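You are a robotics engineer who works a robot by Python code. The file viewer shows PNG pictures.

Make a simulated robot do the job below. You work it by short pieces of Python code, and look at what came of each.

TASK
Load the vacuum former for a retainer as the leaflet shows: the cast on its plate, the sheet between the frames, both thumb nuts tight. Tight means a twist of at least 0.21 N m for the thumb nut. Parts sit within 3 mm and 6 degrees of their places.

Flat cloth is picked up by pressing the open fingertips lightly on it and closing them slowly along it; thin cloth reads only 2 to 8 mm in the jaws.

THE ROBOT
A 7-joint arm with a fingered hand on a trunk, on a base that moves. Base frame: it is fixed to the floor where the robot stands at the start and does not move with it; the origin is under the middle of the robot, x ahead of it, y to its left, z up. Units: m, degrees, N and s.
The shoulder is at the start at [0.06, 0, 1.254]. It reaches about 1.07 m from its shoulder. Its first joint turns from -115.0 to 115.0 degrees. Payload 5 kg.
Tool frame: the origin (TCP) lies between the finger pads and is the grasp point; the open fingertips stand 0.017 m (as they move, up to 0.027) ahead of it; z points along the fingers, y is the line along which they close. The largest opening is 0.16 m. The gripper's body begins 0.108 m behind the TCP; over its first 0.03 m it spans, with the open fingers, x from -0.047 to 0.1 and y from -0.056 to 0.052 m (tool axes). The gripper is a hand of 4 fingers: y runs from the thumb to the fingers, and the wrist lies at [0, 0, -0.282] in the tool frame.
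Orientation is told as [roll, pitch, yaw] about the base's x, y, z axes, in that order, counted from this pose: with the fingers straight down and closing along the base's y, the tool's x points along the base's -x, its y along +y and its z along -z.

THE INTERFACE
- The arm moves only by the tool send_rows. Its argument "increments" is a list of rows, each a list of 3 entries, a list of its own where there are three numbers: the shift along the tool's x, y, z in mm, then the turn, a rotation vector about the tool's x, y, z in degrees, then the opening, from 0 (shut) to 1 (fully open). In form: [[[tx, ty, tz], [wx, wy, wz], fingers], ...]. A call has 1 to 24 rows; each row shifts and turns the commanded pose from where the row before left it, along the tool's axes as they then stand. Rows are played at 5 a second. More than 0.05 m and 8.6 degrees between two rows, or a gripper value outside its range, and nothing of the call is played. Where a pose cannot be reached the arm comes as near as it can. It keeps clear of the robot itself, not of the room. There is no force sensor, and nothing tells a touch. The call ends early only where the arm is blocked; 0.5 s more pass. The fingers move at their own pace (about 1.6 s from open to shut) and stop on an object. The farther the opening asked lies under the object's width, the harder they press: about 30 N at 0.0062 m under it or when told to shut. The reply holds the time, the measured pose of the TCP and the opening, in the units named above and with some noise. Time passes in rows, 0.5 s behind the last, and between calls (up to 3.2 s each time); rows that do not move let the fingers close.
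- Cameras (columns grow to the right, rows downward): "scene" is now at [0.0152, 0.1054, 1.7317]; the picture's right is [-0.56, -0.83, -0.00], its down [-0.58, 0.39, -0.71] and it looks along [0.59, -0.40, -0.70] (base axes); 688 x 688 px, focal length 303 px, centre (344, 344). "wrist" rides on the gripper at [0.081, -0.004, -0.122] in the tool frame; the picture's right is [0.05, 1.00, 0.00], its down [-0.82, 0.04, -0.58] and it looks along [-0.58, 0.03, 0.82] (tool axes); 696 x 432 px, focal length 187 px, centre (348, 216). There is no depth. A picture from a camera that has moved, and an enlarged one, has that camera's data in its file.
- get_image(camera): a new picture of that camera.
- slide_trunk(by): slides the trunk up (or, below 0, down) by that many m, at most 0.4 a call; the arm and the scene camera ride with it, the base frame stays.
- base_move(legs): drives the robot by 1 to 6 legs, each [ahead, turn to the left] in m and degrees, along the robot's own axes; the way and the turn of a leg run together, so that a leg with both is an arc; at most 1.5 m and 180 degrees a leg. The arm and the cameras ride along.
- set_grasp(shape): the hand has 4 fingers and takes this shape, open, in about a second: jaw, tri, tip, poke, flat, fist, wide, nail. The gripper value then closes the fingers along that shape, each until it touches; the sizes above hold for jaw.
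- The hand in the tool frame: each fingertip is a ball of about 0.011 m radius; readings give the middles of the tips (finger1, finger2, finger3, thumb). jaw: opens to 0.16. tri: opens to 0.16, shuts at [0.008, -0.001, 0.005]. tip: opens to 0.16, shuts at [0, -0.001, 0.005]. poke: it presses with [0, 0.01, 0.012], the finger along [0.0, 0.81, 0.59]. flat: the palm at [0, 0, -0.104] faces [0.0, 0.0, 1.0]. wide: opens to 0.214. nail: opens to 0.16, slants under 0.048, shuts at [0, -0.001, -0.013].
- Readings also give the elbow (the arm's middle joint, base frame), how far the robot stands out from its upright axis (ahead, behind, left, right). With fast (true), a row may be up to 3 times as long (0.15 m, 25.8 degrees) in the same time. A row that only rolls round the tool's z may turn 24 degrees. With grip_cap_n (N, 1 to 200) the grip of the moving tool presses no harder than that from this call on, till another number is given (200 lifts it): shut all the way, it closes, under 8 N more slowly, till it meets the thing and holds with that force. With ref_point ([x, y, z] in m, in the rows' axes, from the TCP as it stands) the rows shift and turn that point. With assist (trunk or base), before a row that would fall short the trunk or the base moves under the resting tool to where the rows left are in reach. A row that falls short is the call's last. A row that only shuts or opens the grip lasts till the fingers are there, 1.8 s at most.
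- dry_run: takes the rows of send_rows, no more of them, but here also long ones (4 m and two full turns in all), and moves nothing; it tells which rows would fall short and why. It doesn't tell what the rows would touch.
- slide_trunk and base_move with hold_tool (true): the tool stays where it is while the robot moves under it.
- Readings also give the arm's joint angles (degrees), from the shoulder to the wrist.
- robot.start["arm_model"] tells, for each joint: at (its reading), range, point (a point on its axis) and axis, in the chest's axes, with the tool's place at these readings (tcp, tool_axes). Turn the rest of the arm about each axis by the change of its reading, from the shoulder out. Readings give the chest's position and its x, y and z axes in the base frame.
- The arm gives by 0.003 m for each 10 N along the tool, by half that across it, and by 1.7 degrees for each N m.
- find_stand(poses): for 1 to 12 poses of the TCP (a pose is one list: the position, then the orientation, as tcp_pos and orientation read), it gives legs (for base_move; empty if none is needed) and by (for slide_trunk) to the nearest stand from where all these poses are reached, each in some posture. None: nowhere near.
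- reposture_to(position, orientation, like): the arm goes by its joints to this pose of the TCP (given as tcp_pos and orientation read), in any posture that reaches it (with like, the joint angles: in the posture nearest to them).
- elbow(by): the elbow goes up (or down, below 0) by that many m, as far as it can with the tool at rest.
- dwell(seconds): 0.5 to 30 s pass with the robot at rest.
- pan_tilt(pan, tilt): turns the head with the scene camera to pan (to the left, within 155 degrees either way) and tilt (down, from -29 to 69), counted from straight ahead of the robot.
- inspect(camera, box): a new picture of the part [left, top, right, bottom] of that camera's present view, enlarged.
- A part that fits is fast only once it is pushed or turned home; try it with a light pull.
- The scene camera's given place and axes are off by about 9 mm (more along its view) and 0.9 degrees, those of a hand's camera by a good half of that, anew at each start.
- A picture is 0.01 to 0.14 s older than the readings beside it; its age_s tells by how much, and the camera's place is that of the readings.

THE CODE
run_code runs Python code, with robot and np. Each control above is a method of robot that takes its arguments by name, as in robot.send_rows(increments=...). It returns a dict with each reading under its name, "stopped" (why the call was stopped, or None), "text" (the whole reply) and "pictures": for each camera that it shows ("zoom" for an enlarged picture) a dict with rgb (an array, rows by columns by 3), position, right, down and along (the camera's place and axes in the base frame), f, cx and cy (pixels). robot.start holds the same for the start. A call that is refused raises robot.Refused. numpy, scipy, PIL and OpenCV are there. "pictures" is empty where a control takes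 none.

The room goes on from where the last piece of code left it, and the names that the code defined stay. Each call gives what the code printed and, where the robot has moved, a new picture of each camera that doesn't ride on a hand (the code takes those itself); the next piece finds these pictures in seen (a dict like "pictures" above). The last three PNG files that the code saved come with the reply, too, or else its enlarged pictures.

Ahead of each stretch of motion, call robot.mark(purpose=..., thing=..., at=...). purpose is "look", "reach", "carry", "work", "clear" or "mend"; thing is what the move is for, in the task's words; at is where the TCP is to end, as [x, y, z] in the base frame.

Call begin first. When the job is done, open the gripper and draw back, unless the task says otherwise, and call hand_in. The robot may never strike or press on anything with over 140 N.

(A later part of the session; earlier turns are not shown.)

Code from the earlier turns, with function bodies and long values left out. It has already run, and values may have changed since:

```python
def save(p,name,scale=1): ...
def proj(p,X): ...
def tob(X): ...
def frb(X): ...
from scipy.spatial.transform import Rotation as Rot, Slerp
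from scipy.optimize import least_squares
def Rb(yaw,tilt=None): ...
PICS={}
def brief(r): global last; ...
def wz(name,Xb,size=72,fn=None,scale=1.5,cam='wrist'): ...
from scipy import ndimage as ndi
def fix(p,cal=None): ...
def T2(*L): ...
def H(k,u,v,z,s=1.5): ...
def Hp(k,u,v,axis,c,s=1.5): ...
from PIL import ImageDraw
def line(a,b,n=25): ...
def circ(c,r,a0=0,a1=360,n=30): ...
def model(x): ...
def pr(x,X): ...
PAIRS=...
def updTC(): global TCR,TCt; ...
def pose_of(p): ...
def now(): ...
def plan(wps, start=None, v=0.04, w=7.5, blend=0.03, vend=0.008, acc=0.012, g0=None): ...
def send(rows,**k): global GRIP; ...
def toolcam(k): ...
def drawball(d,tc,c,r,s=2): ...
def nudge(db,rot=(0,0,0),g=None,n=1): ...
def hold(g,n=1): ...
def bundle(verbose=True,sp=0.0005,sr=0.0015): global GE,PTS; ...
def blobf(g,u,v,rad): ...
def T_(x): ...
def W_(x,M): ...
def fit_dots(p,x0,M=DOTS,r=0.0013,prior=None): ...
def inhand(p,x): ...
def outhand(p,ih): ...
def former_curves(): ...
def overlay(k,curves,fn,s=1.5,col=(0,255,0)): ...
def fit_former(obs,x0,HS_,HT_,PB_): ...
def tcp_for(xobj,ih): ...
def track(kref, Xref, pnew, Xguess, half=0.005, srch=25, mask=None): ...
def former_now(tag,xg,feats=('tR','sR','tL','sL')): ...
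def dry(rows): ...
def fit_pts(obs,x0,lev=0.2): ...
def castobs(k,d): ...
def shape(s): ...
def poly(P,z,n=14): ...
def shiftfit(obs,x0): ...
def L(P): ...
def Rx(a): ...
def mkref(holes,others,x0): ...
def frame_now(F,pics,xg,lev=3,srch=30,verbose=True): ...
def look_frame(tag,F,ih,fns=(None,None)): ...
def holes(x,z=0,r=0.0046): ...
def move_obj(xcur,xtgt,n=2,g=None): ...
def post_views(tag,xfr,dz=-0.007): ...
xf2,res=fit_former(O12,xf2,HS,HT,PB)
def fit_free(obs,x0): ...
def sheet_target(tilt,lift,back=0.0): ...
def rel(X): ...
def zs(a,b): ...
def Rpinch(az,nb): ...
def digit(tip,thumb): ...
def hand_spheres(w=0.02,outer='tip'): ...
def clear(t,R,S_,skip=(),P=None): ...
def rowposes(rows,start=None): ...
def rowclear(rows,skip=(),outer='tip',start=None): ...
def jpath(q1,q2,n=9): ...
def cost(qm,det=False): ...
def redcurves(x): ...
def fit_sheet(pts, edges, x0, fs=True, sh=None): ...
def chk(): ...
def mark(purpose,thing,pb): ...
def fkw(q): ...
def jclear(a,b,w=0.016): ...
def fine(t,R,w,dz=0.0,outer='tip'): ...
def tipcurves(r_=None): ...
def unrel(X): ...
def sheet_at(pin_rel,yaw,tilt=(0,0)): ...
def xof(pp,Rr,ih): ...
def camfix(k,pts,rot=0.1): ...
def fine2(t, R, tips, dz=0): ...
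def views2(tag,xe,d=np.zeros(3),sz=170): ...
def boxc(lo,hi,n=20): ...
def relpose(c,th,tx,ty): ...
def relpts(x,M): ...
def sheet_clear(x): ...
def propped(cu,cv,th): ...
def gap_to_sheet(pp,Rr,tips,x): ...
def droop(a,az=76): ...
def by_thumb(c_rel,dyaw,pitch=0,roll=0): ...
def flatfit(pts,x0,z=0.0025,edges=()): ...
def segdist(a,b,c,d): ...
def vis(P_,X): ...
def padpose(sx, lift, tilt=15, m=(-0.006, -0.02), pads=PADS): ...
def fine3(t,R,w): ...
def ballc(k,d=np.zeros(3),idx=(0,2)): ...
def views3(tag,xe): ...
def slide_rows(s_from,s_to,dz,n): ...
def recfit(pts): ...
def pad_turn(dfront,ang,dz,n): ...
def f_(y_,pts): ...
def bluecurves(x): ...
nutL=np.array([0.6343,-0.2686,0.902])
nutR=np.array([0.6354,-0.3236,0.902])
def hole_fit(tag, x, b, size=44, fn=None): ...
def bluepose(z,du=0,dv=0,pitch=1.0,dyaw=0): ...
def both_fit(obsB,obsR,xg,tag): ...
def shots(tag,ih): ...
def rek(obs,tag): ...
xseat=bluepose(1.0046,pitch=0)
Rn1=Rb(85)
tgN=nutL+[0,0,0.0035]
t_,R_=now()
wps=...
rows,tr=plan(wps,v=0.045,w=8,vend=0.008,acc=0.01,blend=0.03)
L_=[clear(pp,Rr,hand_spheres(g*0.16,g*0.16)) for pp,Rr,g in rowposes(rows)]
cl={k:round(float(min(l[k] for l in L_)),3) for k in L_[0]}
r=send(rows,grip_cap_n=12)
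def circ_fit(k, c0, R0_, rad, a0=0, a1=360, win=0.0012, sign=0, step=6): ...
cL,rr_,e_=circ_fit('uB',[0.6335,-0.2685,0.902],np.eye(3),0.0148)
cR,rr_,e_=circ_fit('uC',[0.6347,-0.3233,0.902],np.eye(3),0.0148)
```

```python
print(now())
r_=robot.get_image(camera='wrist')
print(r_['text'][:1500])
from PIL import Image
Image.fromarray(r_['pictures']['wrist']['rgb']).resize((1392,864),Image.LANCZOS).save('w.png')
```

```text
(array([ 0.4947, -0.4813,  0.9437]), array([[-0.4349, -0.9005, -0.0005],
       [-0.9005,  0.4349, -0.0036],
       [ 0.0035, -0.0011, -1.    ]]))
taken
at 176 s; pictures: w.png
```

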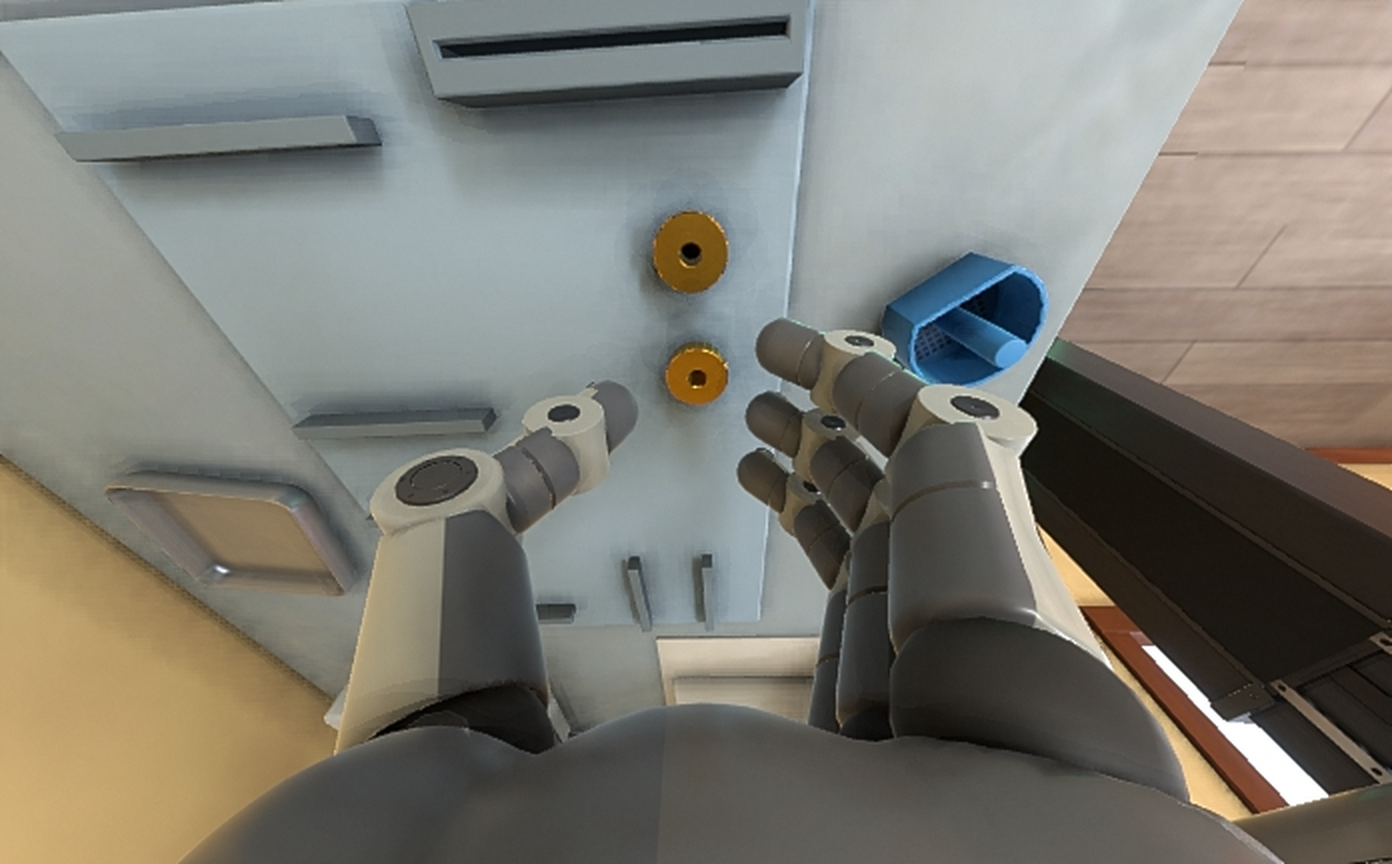

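```python
wz('n1',cL,size=110,fn='z1.png')
c1_,rr1,e1=circ_fit('n1',cL,np.eye(3),0.015,a0=0,a1=360,win=0.002)
print(c1_,rr1,e1)
c1b,rr1b,e1b=circ_fit('n1',c1_,np.eye(3),0.0044,win=0.0012)
print(c1b,rr1b,e1b)
t_,R_=now();print('tcp',tob(t_),'nut in tool',R_.T@(frb(c1_)-t_))
def tcirc(cb,r,n=60,Rr=np.eye(3)):
    a_=np.linspace(0,2*np.pi,n,endpoint=False);return frb(np.array(cb)+(np.c_[np.cos(a_),np.sin(a_),0*a_]*r)@Rr.T)
overlay('n1',[tcirc(c1_,.015),tcirc(c1_,.0044),tcirc(c1_-[0,0,.01],.015)],'z1.png')
print(PAIRS[-1][0], robot.dry_run(increments=[[[0,0,35],[0,0,0],0.27]])['text'])
```

```text
[ 0.6332 -0.2683  0.902 ] 0.014949646685690814 0.11854530651671073
[ 0.6332 -0.2683  0.902 ] 0.00440965700177076 0.05370858990562909
tcp [ 0.6353 -0.2698  0.9437] nut in tool [-0.0015  0.0022  0.0417]
[ 0.4948 -0.4814  0.9429] every row is in reach
fingertips at the last pose, as now bent (base frame): [[0.453, -0.494, 0.902], [0.466, -0.467, 0.901], [0.479, -0.44, 0.902], [0.525, -0.496, 0.904]]
at 176 s; pictures: scene, z1.png
```

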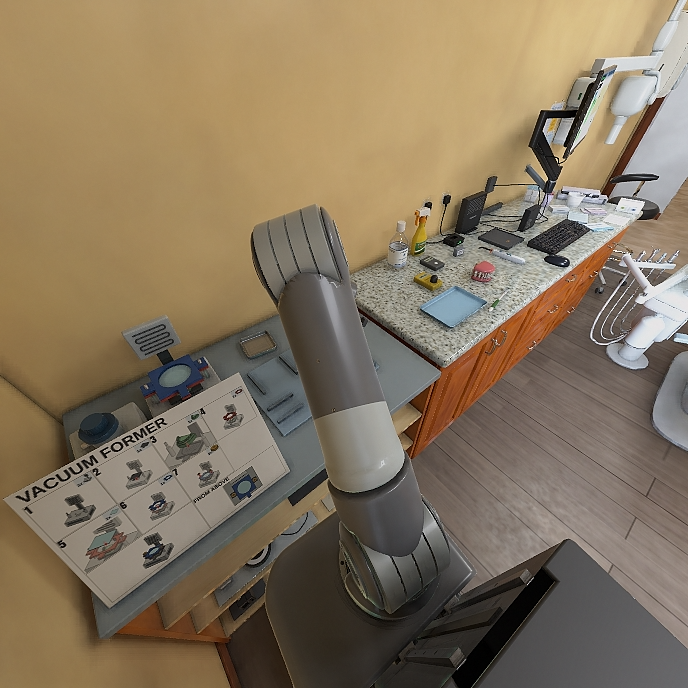

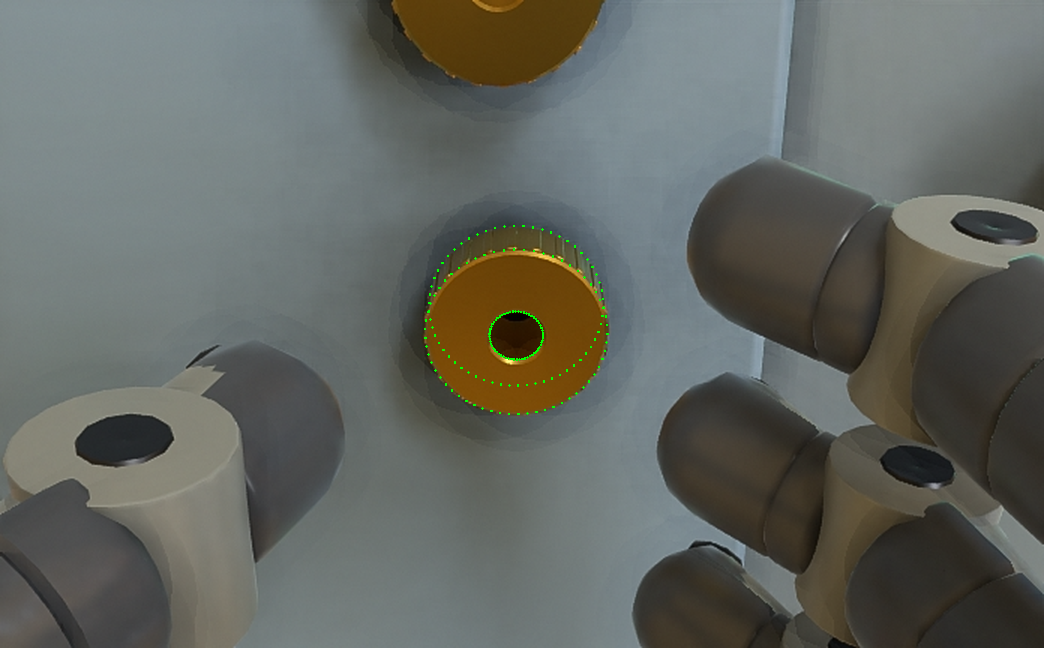

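```python
p_=robot.inspect(camera='scene',box=[165,425,280,540])['pictures']['zoom'];save(p_,'z1.png',1.5)
p_=robot.inspect(camera='scene',box=[115,505,200,590])['pictures']['zoom'];save(p_,'z2.png',1.5)
p_=robot.inspect(camera='scene',box=[115,310,230,425])['pictures']['zoom'];save(p_,'z3.png',1.5)
```

```text
at 176 s; pictures: z1.png, z2.png, z3.png
```

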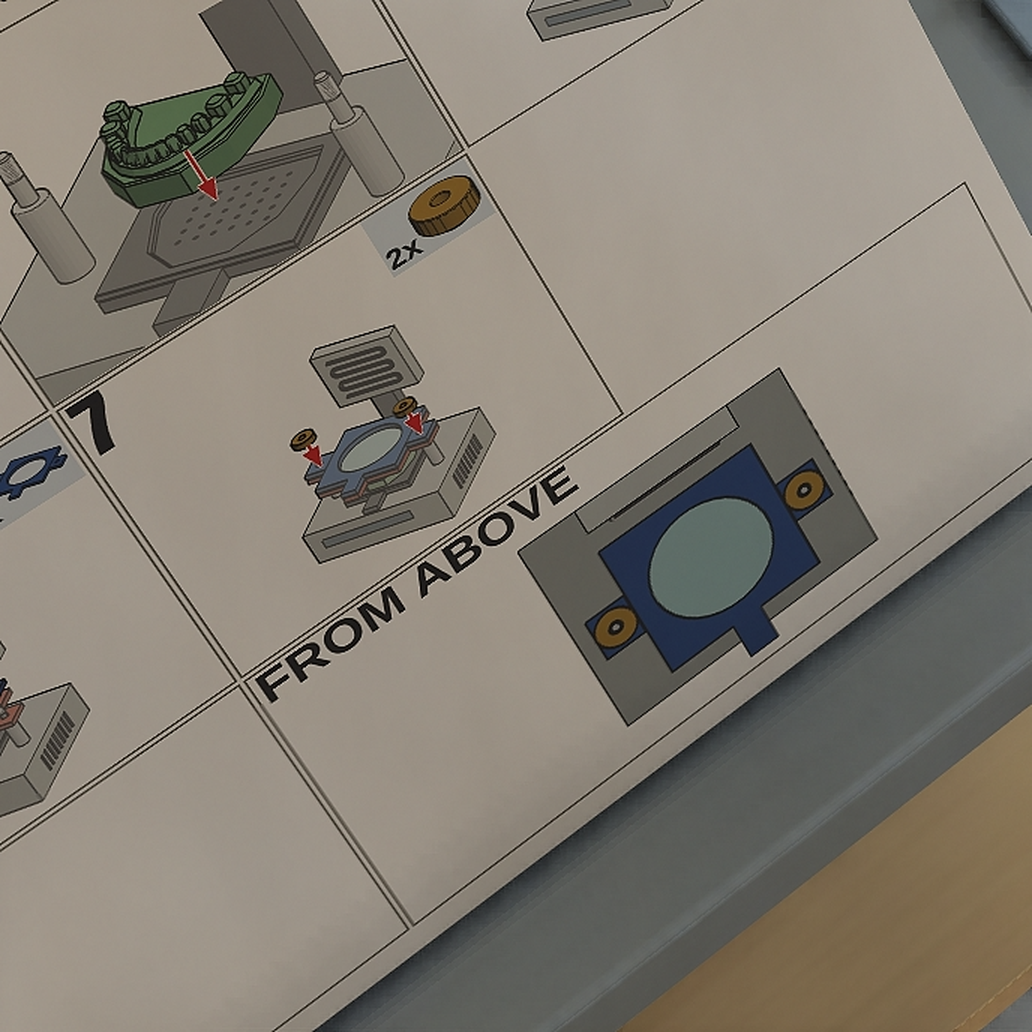

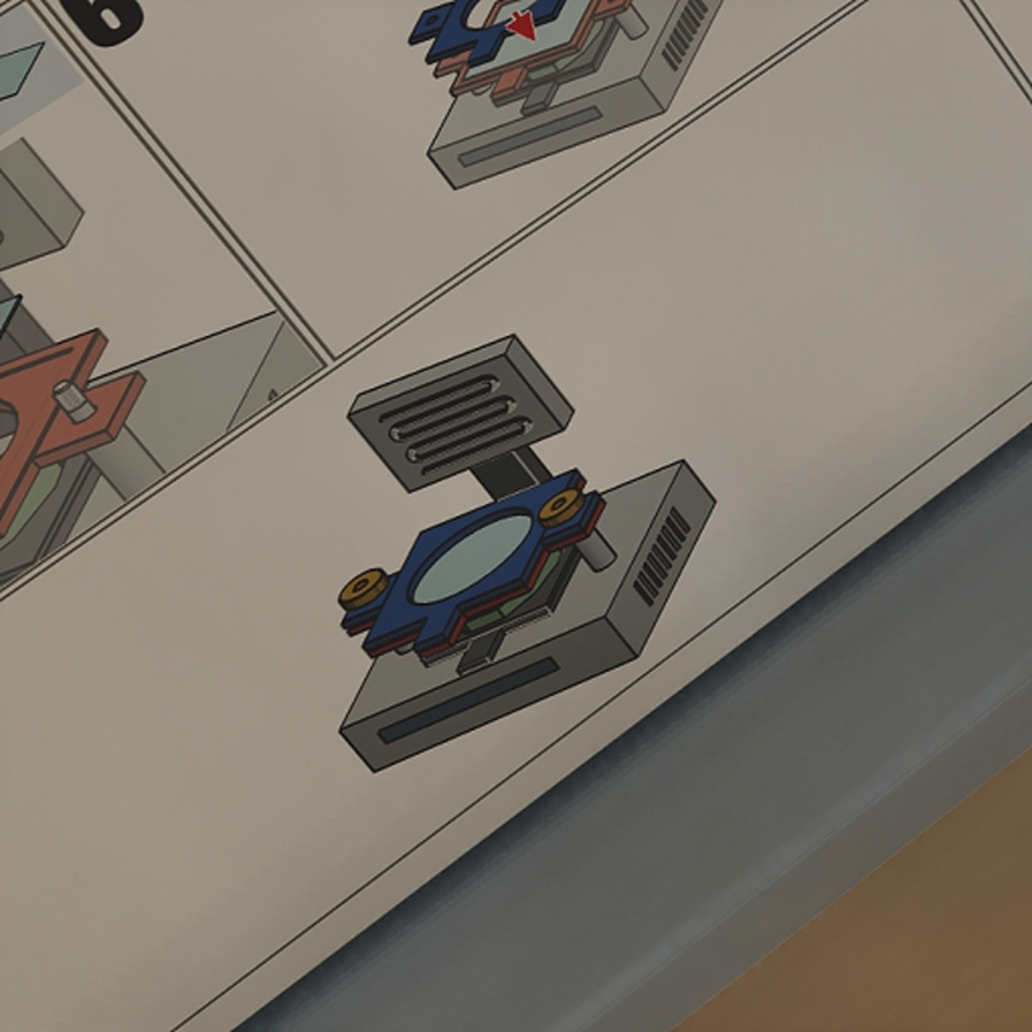

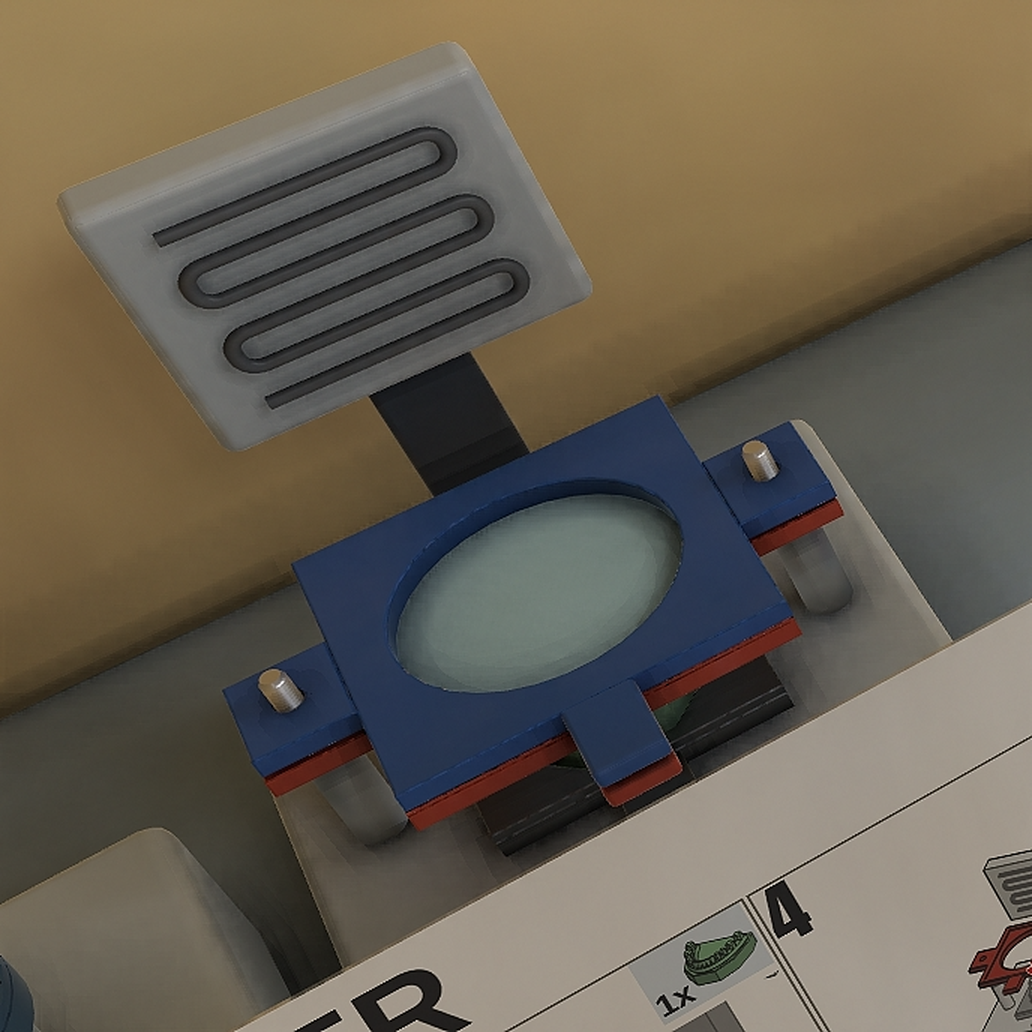

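```python
t_,R_=now();tgt_=tob(t_+R_@np.array([-0.0015,0.0032,0]));tgt_[2]=0.9085
mark('reach','thumb nut',tgt_)
rows,tr=plan([(tgt_+[0,0,0.018],Rb(85.4),0.27),(tgt_,Rb(85.4),0.26)],v=0.016,vend=0.005,acc=0.007,blend=0.005)
print(len(rows),tr.round(4))
r=send(rows);print('miss',(tob(now()[0])-tgt_)*1e3)
wz('n2',cL,size=110)
c2_,rr2,e2=circ_fit('n2',cL,np.eye(3),0.0044,win=0.002);print(c2_,rr2,e2)
c2b,rr2b,e2b=circ_fit('n2',c2_,np.eye(3),0.015,win=0.001);print(c2b,rr2b,e2b)
t_,R_=now();print('nut in tool',R_.T@(frb(c2_)-t_))
overlay('n2',[tcirc(c2_,.015),tcirc(c2_,.0044),tcirc(c2_-[0,0,.01],.015)],'z1.png')
```

```text
5 [[ 0.6342 -0.2692  0.9373]
 [ 0.6325 -0.2682  0.9262]
 [ 0.6322 -0.2681  0.9182]
 [ 0.6322 -0.2681  0.9132]
 [ 0.6322 -0.2681  0.9085]]
t 177.7 tcp_b [ 0.6322 -0.2676  0.907 ] ori [-0.1, 0.2, 64.2] w 0.042 q [5.2, 39.4, -25.4, 106.8, -142.9, -45.6, -35.1] elb [ 0.45 -0.06  1.47] chz 1.1933 stop None
 actual [ 0.6323 -0.2682  0.9071] [-0.1   0.26 85.33] tips [[0.0303, 0.0316, 0.0059], [0.0, 0.0314, 0.0063], [-0.0304, 0.0306, 0.007], [0.0005, -0.0335, 0.0039]]
miss [ 0.0211 -0.1434 -1.3666]
[ 0.6328 -0.2688  0.902 ] 0.004448491824290415 0.11319180324265893
[ 0.6328 -0.2688  0.902 ] 0.014865736994424455 0.0719277290586115
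nut in tool [ 0.0006 -0.0006  0.0051]
at 178 s; pictures: scene, z1.png
```

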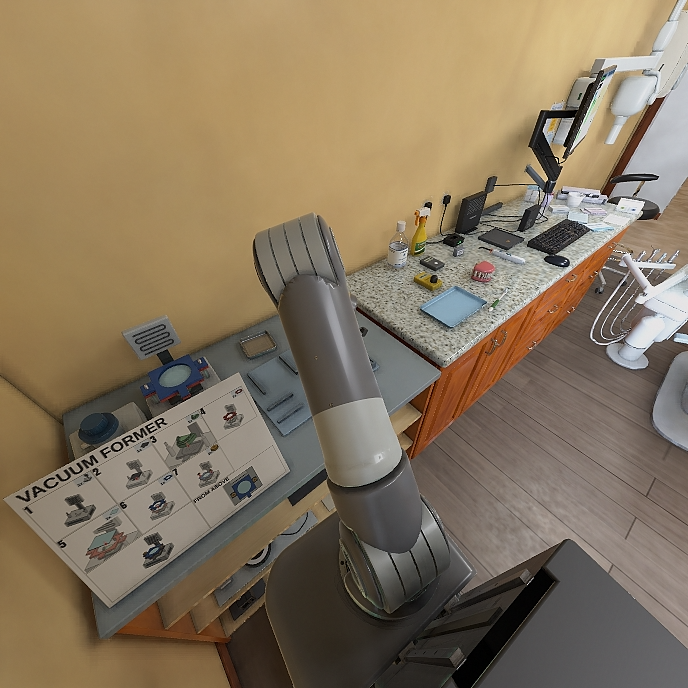

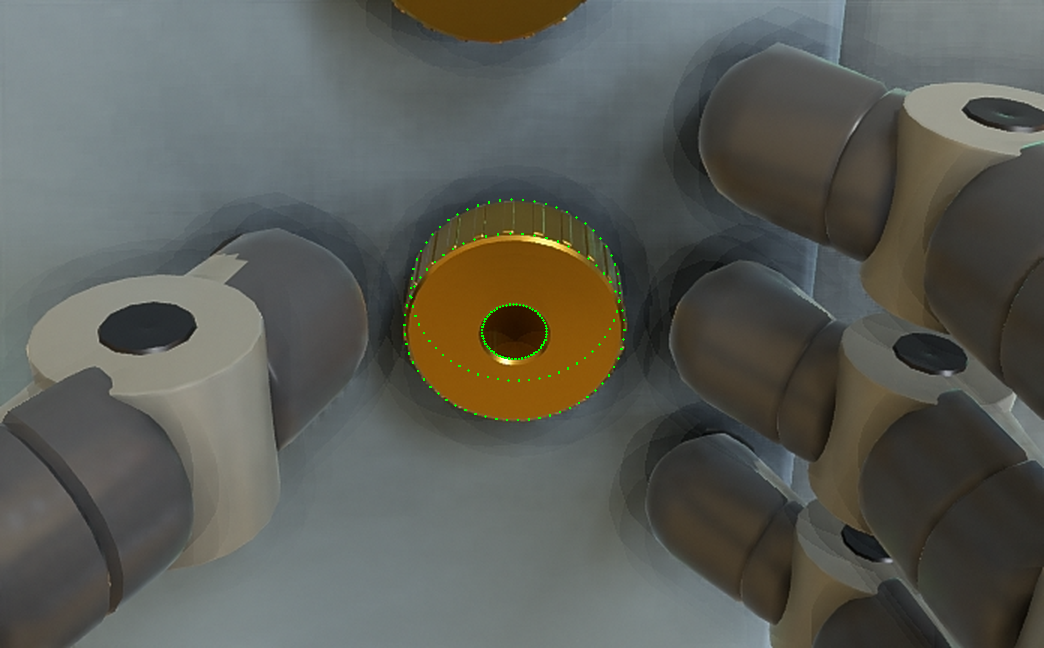

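```python
r=send(hold(0.15,1)+hold(0.15,3),grip_cap_n=12)
print(r['text'][:900])
def nutfit(k,c0,Rr=np.eye(3),win=0.002):
    ca,ra,ea=circ_fit(k,c0,Rr,0.0044,win=win);cb,rb,eb=circ_fit(k,ca,Rr,0.015,win=0.001)
    return ca,cb,ra,rb,ea,eb
wz('n3',cL,size=110)
o_=nutfit('n3',c2_);print(o_)
t_,R_=now();print('nut in tool',R_.T@(frb(o_[1])-t_))
overlay('n3',[tcirc(o_[1],.015),tcirc(o_[1],.0044),tcirc(o_[1]-[0,0,.01],.015)],'z1.png')
```

```text
t 179.3 tcp_b [ 0.6324 -0.2676  0.9073] ori [-0.1, 0.2, 64.2] w 0.0262 q [5.2, 39.4, -25.4, 106.8, -142.9, -45.6, -35.1] elb [ 0.45 -0.06  1.47] chz 1.1933 stop None
 actual [ 0.6325 -0.2682  0.9074] [-0.14  0.28 85.33] tips [[0.03, 0.0177, 0.0038], [0.0001, 0.0254, 0.0078], [-0.0287, 0.0186, 0.0043], [0.0001, -0.0218, 0.0024]]
time: 179.3
tcp_pos: [0.4928, -0.4782, 0.9073]
orientation: [-0.1, 0.2, 64.2]
grip_width: 0.0262
shape: jaw
fingertips: [[0.03, 0.0177, 0.0038], [0.0001, 0.0254, 0.0078], [-0.0287, 0.0186, 0.0043], [0.0001, -0.0218, 0.0024]]
joint angles: [5.2, 39.4, -25.4, 106.8, -142.9, -45.6, -35.1]
elbow: [0.3946, -0.2179, 1.4691]
joints allow a turn about the tool's z of: [220.0, -150.0]
trunk travel left (down, up): [-0.803, 0.187]
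robot x, y, heading: [0.1206, -0.0283, -27.3]
stands out: [0.617, 0.302, 0.345, 0.345]
chest position: [0.1206, -0.0293, 1.1933]
chest axes: [[0.8884, -0.4592, -0.0001], [0.4592, 0.8884, 0.0], [0.0001, -0.0001, 1.0]]
head pan, tilt: [-34.2, 44.5]
(array([ 0.6349, -0.2689,  0.902 ]), array([ 0.6335, -0.2678,  0.902 ]), np.float64(0.0046310347394380065), np.float64(0.015263937722657337), np.float64(0.6370230203304124), np.float64(0.5054019257154547))
nut in tool [-0.0005 -0.001   0.0054]
at 179 s; pictures: scene, z1.png
```

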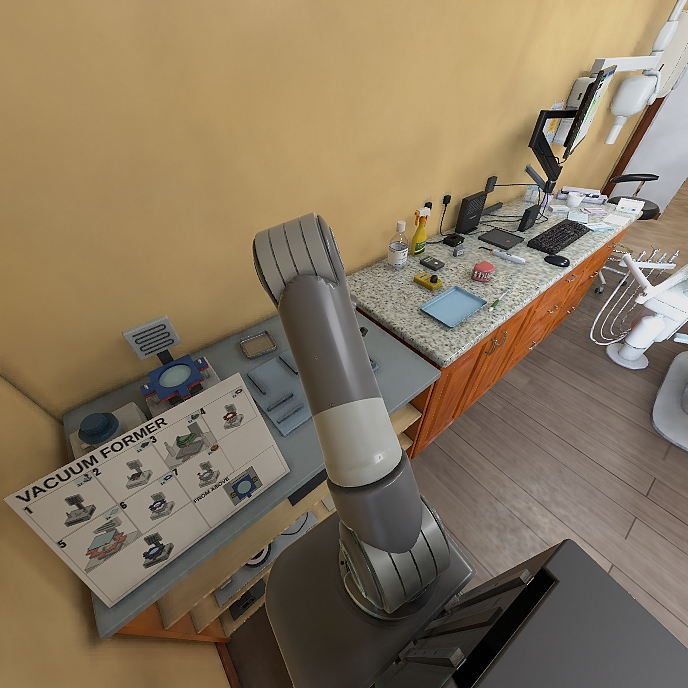

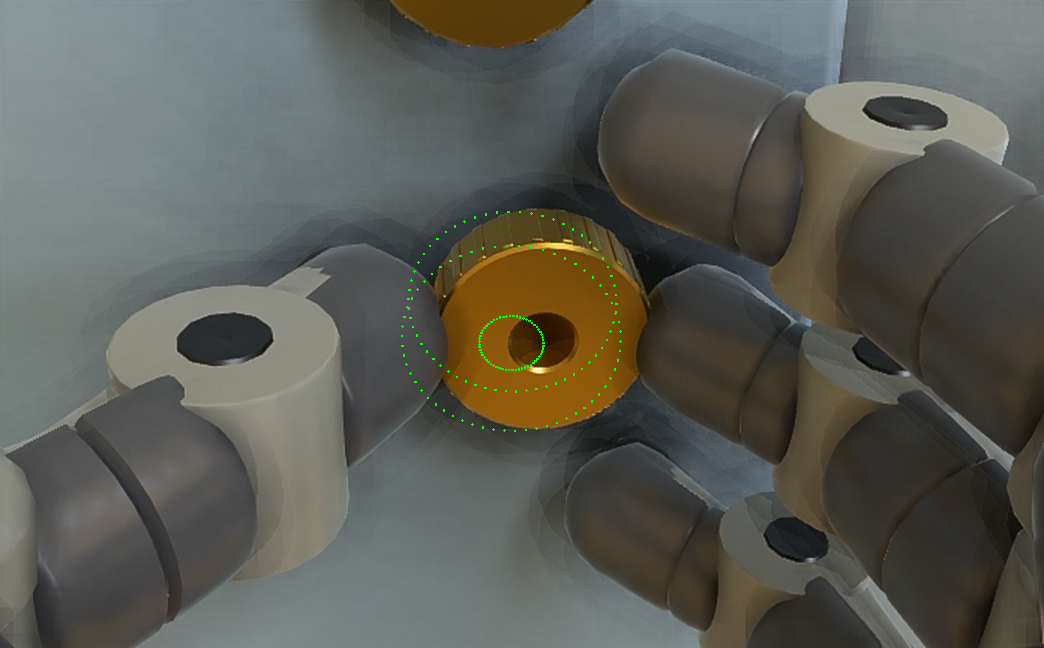

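```python
wz('n4',frb(np.zeros(3))+H('n3',543,341,0.902),size=72,fn='z1.png')
def edge_pts(k,cb,Rr,rad,angs,dz=0,win=0.0012):
    q_=fix(PICS[k]);im=ndi.gaussian_filter(np.asarray(q_['rgb']).astype(float),(1.2,1.2,0));out=[]
    for t in np.radians(angs):
        rr=np.linspace(rad-win,rad+win,61);d=np.array([np.cos(t),np.sin(t),0]);uv=proj(q_,frb(cb+Rr@[0,0,dz]+np.outer(rr,Rr@d)))
        pr=np.stack([ndi.map_coordinates(im[...,j],[uv[:,1]-.5,uv[:,0]-.5],order=1) for j in range(3)],1);g=np.linalg.norm(np.gradient(pr,axis=0),axis=1);out.append(uv[g.argmax()])
    return np.array(out)
c4=H('n3',543,341,0.902);print(c4)
t_,R_=now();print('nut in tool',R_.T@(frb(c4)-t_))
overlay('n4',[tcirc(c4,.015),tcirc(c4,.0044),tcirc(c4-[0,0,.01],.015)],'z2.png')
```

```text
[ 0.6292 -0.2681  0.902 ]
nut in tool [0.0002 0.0033 0.0054]
at 179 s; pictures: z1.png, z2.png
```

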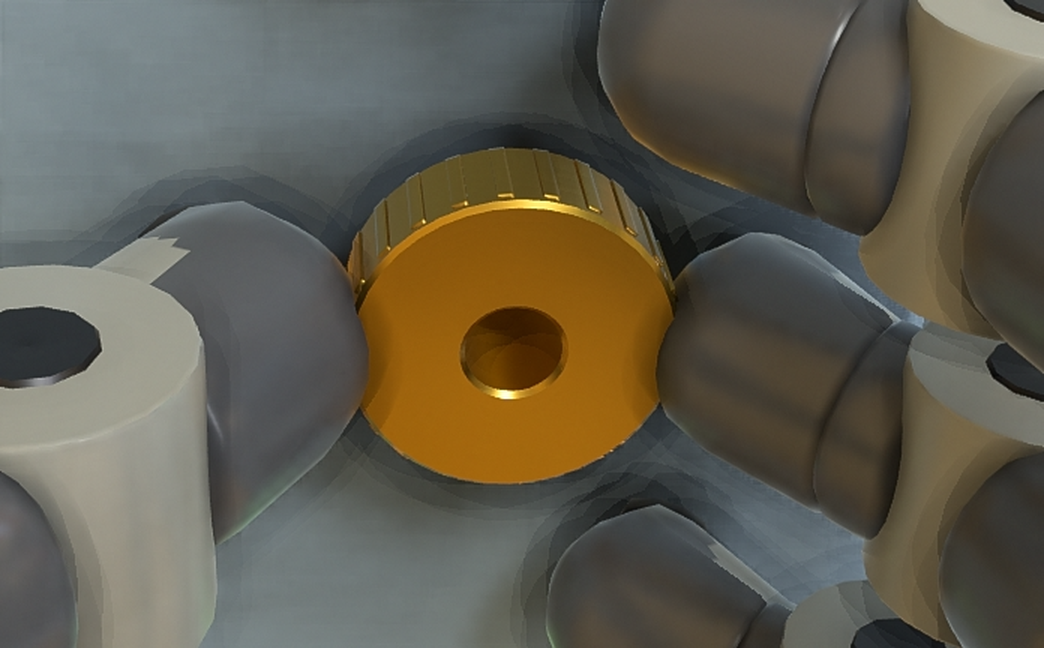

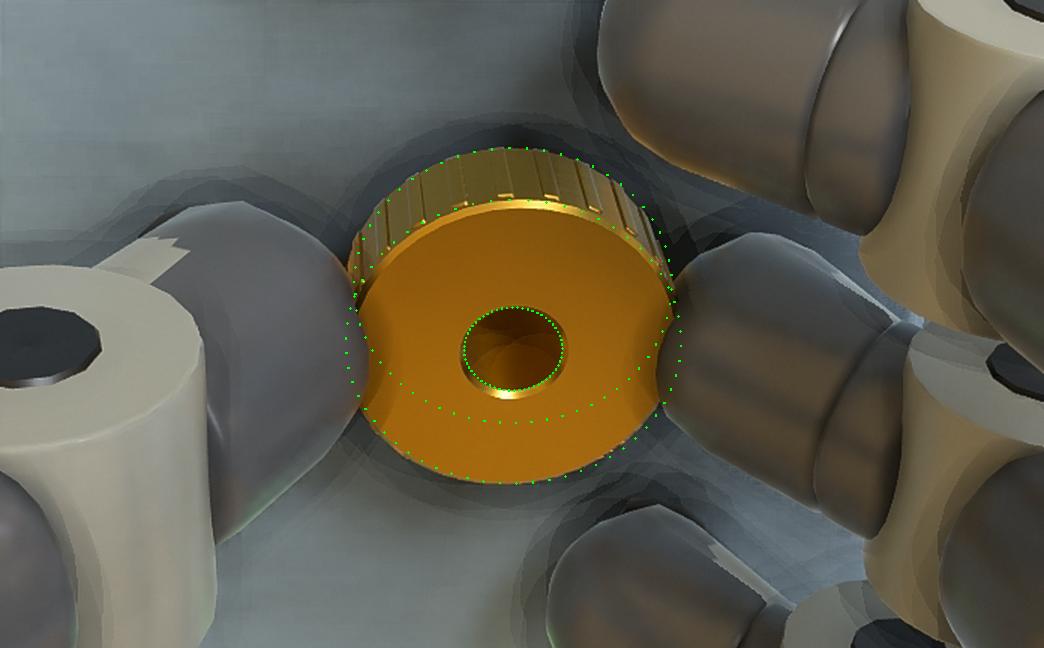

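```python
postR=np.array([0.8806,0.0671,1.0178]);postL=np.array([0.8836,0.2147,1.0178])
mark('carry','thumb nut',postR+[0.003,0,0.02])
r=send(nudge([0,0,5])+nudge([0,0,8])+nudge([0,0,10]))
t_,R_=now();nutT=np.array([0.0002,0.0030,0.0054])
def nut_fit6(k,xin,arcs=((20,160),(200,340)),prior=True,show=None):
    # nut pose (bench pos of top centre, tilt about u, v in deg) from rim, bore and lower-rim edges
    q_=fix(PICS[k]);xx=np.array(xin,float);camb=tob(q_['position'])
    tt,RR=pose_of(PICS[k]);az_=np.degrees(np.arctan2(*tob(RR[:,1])[[1,0]]))  # azimuth of the pinch axis
    azc=np.degrees(np.arctan2(camb[1]-xx[1],camb[0]-xx[0]))
    for it in range(4):
        Rr_=Rot.from_rotvec([xx[3],xx[4],0],degrees=True).as_matrix();win=0.0012 if it<2 else 0.0006
        sets=[(0.0149,0.0003,azc+180+np.arange(-55,56,5)),(0.0149,-0.0098,azc+np.arange(-55,56,5)),(0.0044,0,azc+np.arange(-70,71,10))]
        E=[(rad,dz,an,edge_pts(k,xx[:3],Rr_,rad,an,dz,win)) for rad,dz,an in sets]
        def ff(y_):
            Ry_=Rot.from_rotvec([y_[3],y_[4],0],degrees=True).as_matrix();o=[]
            for rad,dz,an,uv in E:
                cc=y_[:3]+Ry_@[0,0,dz];nz=Ry_[:,2];D_=tob(np.array(q_['along'])+np.outer((uv[:,0]-q_['cx'])/q_['f'],q_['right'])+np.outer((uv[:,1]-q_['cy'])/q_['f'],q_['down']))
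                P3=camb+D_*(((cc-camb)@nz)/(D_@nz))[:,None];o.append((np.linalg.norm(P3-cc,axis=1)-rad)*1e3)
            return np.r_[np.concatenate(o),(y_[2]-xin[2])*1e3*0.1,(y_[3:]-xin[3:])*0.02]
        so=least_squares(ff,xx,loss='cauchy',f_scale=0.1,x_scale=[1e-3]*3+[1,1]);xx=so.x
    return xx,np.median(np.abs(so.fun))
cN=tob(t_+R_@nutT);wz('n5',cN,size=72)
overlay('n5',[tcirc(cN,.015),tcirc(cN,.0044),tcirc(cN-[0,0,.01],.015)],'z1.png')
for k_,c0_ in(('n4',c4),('n5',cN)):
    xx_,e_=nut_fit6(k_,np.r_[c0_,0,0]);tt_,RR_=pose_of(PICS[k_]);print(k_,xx_,e_,RR_.T@(frb(xx_[:3])-tt_))
```

```text
t 180.4 tcp_b [ 0.6327 -0.2677  0.9314] ori [0.2, 0.0, 64.3] w 0.0254 q [4.2, 37.1, -26.8, 106.5, -143.3, -49.1, -33.0] elb [ 0.44 -0.06  1.48] chz 1.1933 stop None
 actual [ 0.6339 -0.2685  0.9313] [ 0.3  -0.06 85.43] tips [[0.03, 0.0177, 0.0038], [0.0003, 0.025, 0.0078], [-0.0306, 0.0185, 0.0043], [0.0, -0.0236, 0.003]]
n4 [ 0.6292 -0.2687  0.9026 -0.6029 -5.1357] 0.049646067232496024 [0.0007 0.0032 0.0048]
n5 [ 0.6315 -0.2687  0.9254  0.6429 -2.6923] 0.03987884400815864 [0.0004 0.0024 0.0059]
at 180 s; pictures: scene, z1.png
```

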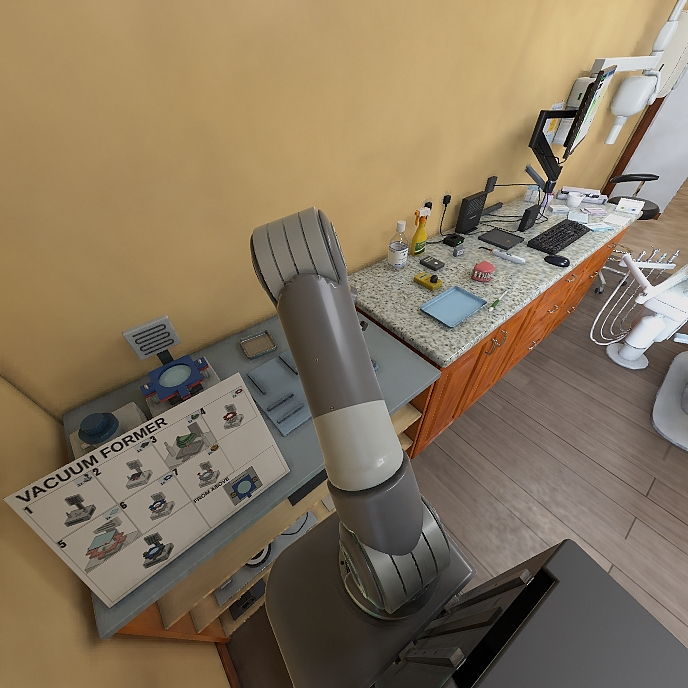

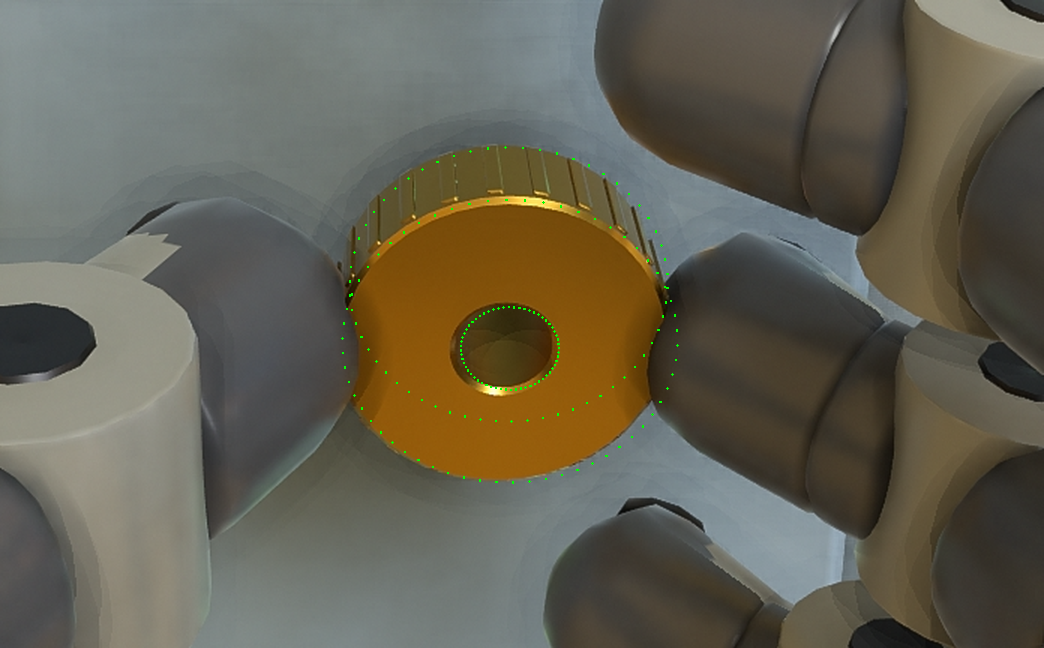

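```python
for k_,c0_ in(('n1',c1_),('n2',c2_)):
    xx_,e_=nut_fit6(k_,np.r_[c0_,0,0]);tt_,RR_=pose_of(PICS[k_]);print(k_,xx_,e_,RR_.T@(frb(xx_[:3])-tt_))
wz('n6',cN,size=72);xx_,e_=nut_fit6('n6',np.r_[cN,0,0]);tt_,RR_=pose_of(PICS['n6']);print(xx_,e_,RR_.T@(frb(xx_[:3])-tt_))
nutT=RR_.T@(frb(xx_[:3])-tt_)
Rn85=Rb(85)
def tcp_nut(cb,R,nt=None): return np.array(cb)-tob(R@(nutT if nt is None else nt))
hov=tcp_nut(postR+[0,0,0.014+0.016],Rn85);print(hov)
rows,tr=plan([([0.66,-0.24,0.99],Rb(85.4),None),([0.82,-0.05,1.075],Rn85,None),(hov+[-0.004,-0.008,0.02],Rn85,None),(hov,Rn85,None)],v=0.04,blend=0.04,vend=0.006,acc=0.011)
print(len(rows),tr.round(3));print(rowclear(rows,outer=0.018));dry(rows)
```

```text
n1 [ 0.6332 -0.2682  0.9019 -0.8885  0.2528] 0.07139577491143853 [-0.0016  0.0023  0.0418]
n2 [ 0.6328 -0.2686  0.9016 -0.5111 -0.529 ] 0.07190331359039054 [ 0.0003 -0.0006  0.0055]
[ 0.6314 -0.2687  0.9254  0.6449 -2.9173] 0.033102360540509905 [0.0004 0.0024 0.0059]
[0.883  0.0673 1.0537]
17 [[ 0.638 -0.264  0.94 ]
 [ 0.646 -0.255  0.959]
 [ 0.661 -0.239  0.982]
 [ 0.682 -0.214  1.001]
 [ 0.706 -0.185  1.014]
 [ 0.73  -0.157  1.027]
 [ 0.755 -0.128  1.04 ]
 [ 0.779 -0.099  1.053]
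 [ 0.803 -0.07   1.066]
 [ 0.825 -0.038  1.073]
 [ 0.843 -0.008  1.075]
 [ 0.857  0.018  1.074]
 [ 0.867  0.038  1.071]
 [ 0.875  0.053  1.069]
 [ 0.88   0.062  1.065]
 [ 0.882  0.065  1.059]
 [ 0.883  0.067  1.054]]
{'heater': np.float64(0.012), 'column': np.float64(0.066), 'deck': np.float64(0.094), 'frames': np.float64(0.035), 'sheet': np.float64(0.035), 'wall': np.float64(0.113), 'bench': np.float64(0.009), 'bluedev': np.float64(0.159), 'leaflet': np.float64(0.114)}
17 every row is in reach
fingertips at the last pose, as now bent (base frame): [[0.817, -0.275, 1.05], [0.824, -0.245, 1.047], [0.844, -0.222, 1.05], [0.867, -0.267, 1.051]]
at 180 s; pictures: scene, 988_zoom.png
```

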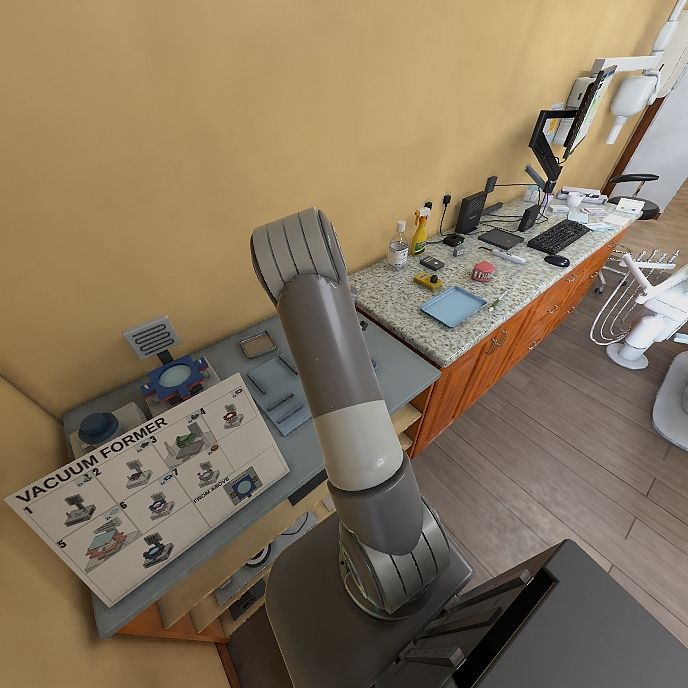

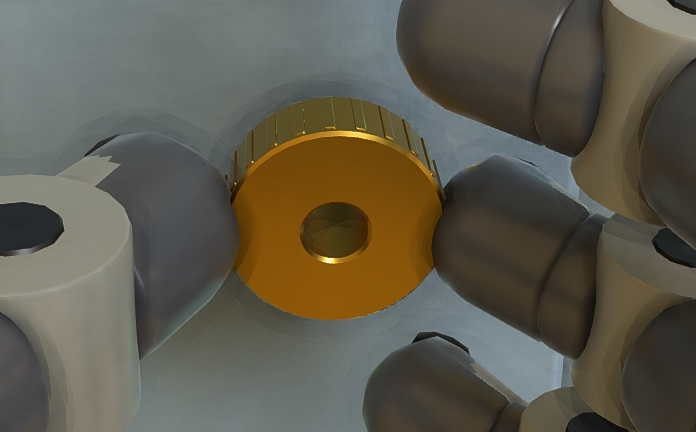

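```python
Rn82=Rot.from_rotvec(frb([0,1.5,0]),degrees=True).as_matrix()@Rb(82)
hov=tcp_nut(postR+[0,0,0.041],Rn82);print(hov)
rows,tr=plan([([0.66,-0.24,0.99],Rb(85),None),([0.82,-0.05,1.08],Rn82,None),(hov+[-0.004,-0.008,0.012],Rn82,None),(hov,Rn82,None)],v=0.04,blend=0.04,vend=0.006,acc=0.011)
print(len(rows),rowclear(rows,outer=0.018))
r=send(rows);t_,R_=now();print('miss',(tob(t_)-hov)*1e3)
cN=tob(t_+R_@nutT);wz('n7',cN-[0,0,0.015],size=72,fn='z1.png');wz('n7w',cN-[0,0,0.04],size=200)
xx_,e_=nut_fit6('n7',np.r_[cN,0,0]);print(xx_,e_,R_.T@(frb(xx_[:3])-t_))
overlay('n7w',bluecurves(xseat)+[tcirc(postR,.004),tcirc(postL,.004)],'z2.png')
```

```text
[0.8832 0.0671 1.0647]
17 {'heater': np.float64(0.014), 'column': np.float64(0.069), 'deck': np.float64(0.104), 'frames': np.float64(0.045), 'sheet': np.float64(0.045), 'wall': np.float64(0.111), 'bench': np.float64(0.009), 'bluedev': np.float64(0.159), 'leaflet': np.float64(0.115)}
t 184.3 tcp_b [0.8808 0.0667 1.0644] ori [1.1, 0.3, 60.8] w 0.0245 q [-21.2, 50.8, -21.7, 56.8, -135.9, -91.1, 31.6] elb [0.5  0.08 1.41] chz 1.1937 stop None
 actual [0.8819 0.0668 1.0654] [ 1.26  0.41 81.88] tips [[0.0304, 0.0212, 0.0054], [0.0003, 0.025, 0.0078], [-0.0304, 0.0223, 0.0056], [-0.0001, -0.0263, 0.0043]]
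miss [-1.3077 -0.2976  0.791 ]
[ 0.8806  0.0661  1.0592 -0.3478 -1.5658] 0.03651165135731861 [0.0009 0.001  0.0063]
at 184 s; pictures: scene, z1.png, z2.png
```

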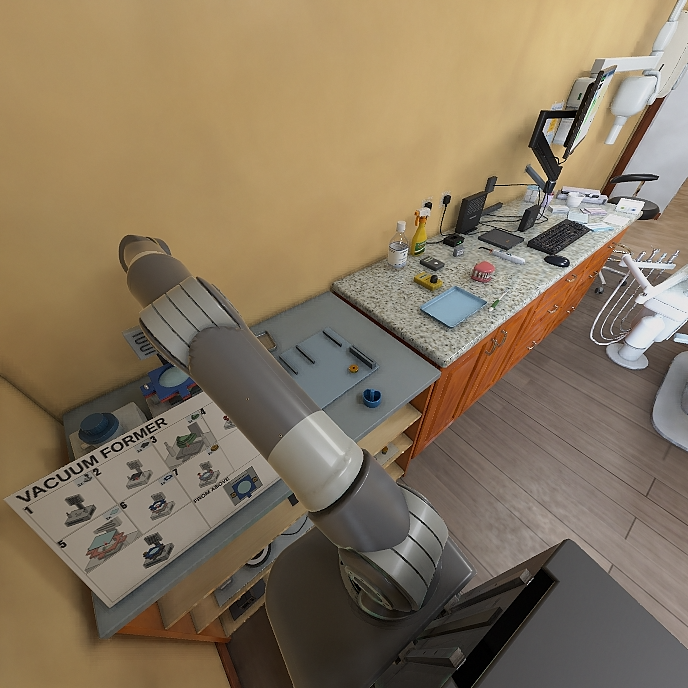

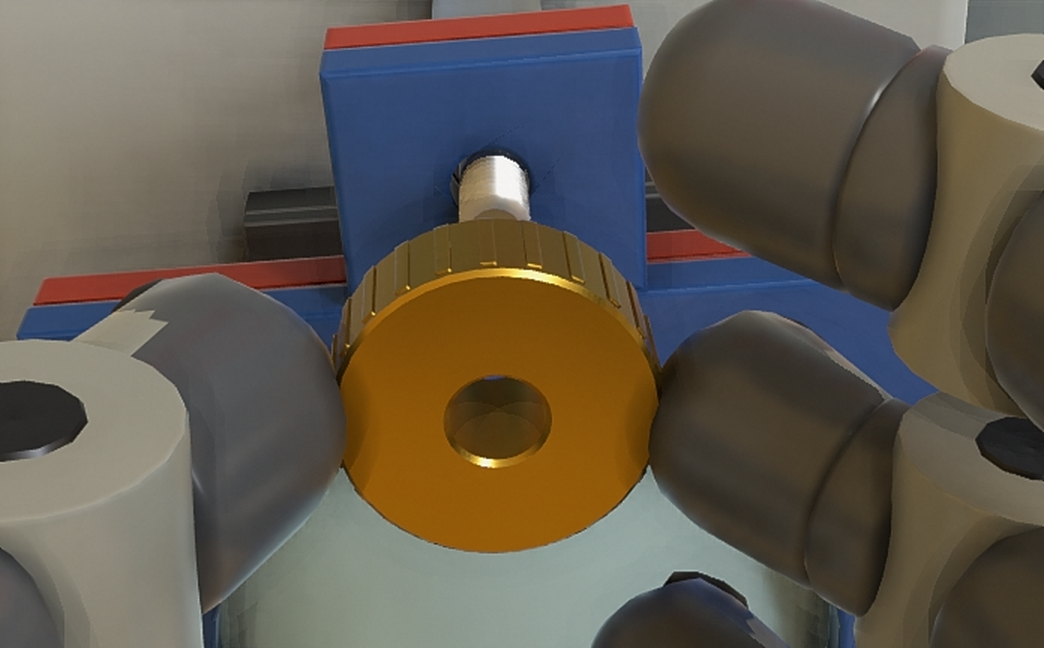

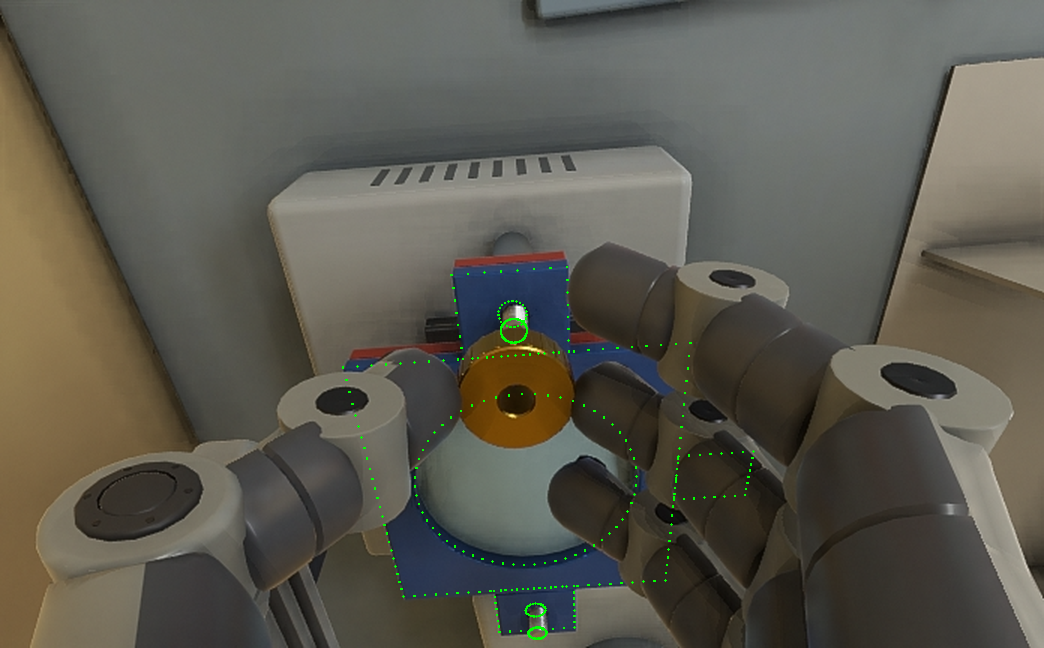

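```python
def crop_overlay(k,curves,box,fn,s=4,col=(0,255,0)):
    q=fix(PICS[k]);l,t,r_,b=[a/1.5 for a in box];l,t,r_,b=int(l),int(t),int(r_),int(b)
    im=Image.fromarray(np.asarray(q['rgb']).astype('uint8')).crop((l,t,r_,b)).resize(((r_-l)*s,(b-t)*s),Image.LANCZOS);d=ImageDraw.Draw(im)
    for c in curves:
        for a in (np.atleast_2d(proj(q,c))-[l,t])*s: d.ellipse([a[0]-1,a[1]-1,a[0]+1,a[1]+1],fill=col)
    im.save(fn)
def postcurves(P): return [tcirc(P,.0029,30),tcirc(P-[0,0,.0011],.004,30),tcirc(np.r_[P[:2],1.0046],.004,30)]
crop_overlay('n7',postcurves(postR)+bluecurves(xseat),(300,0,690,300),'z1.png')
crop_overlay('n7',[],(300,0,690,300),'z2.png')
```

```text
at 184 s; pictures: z1.png, z2.png
```

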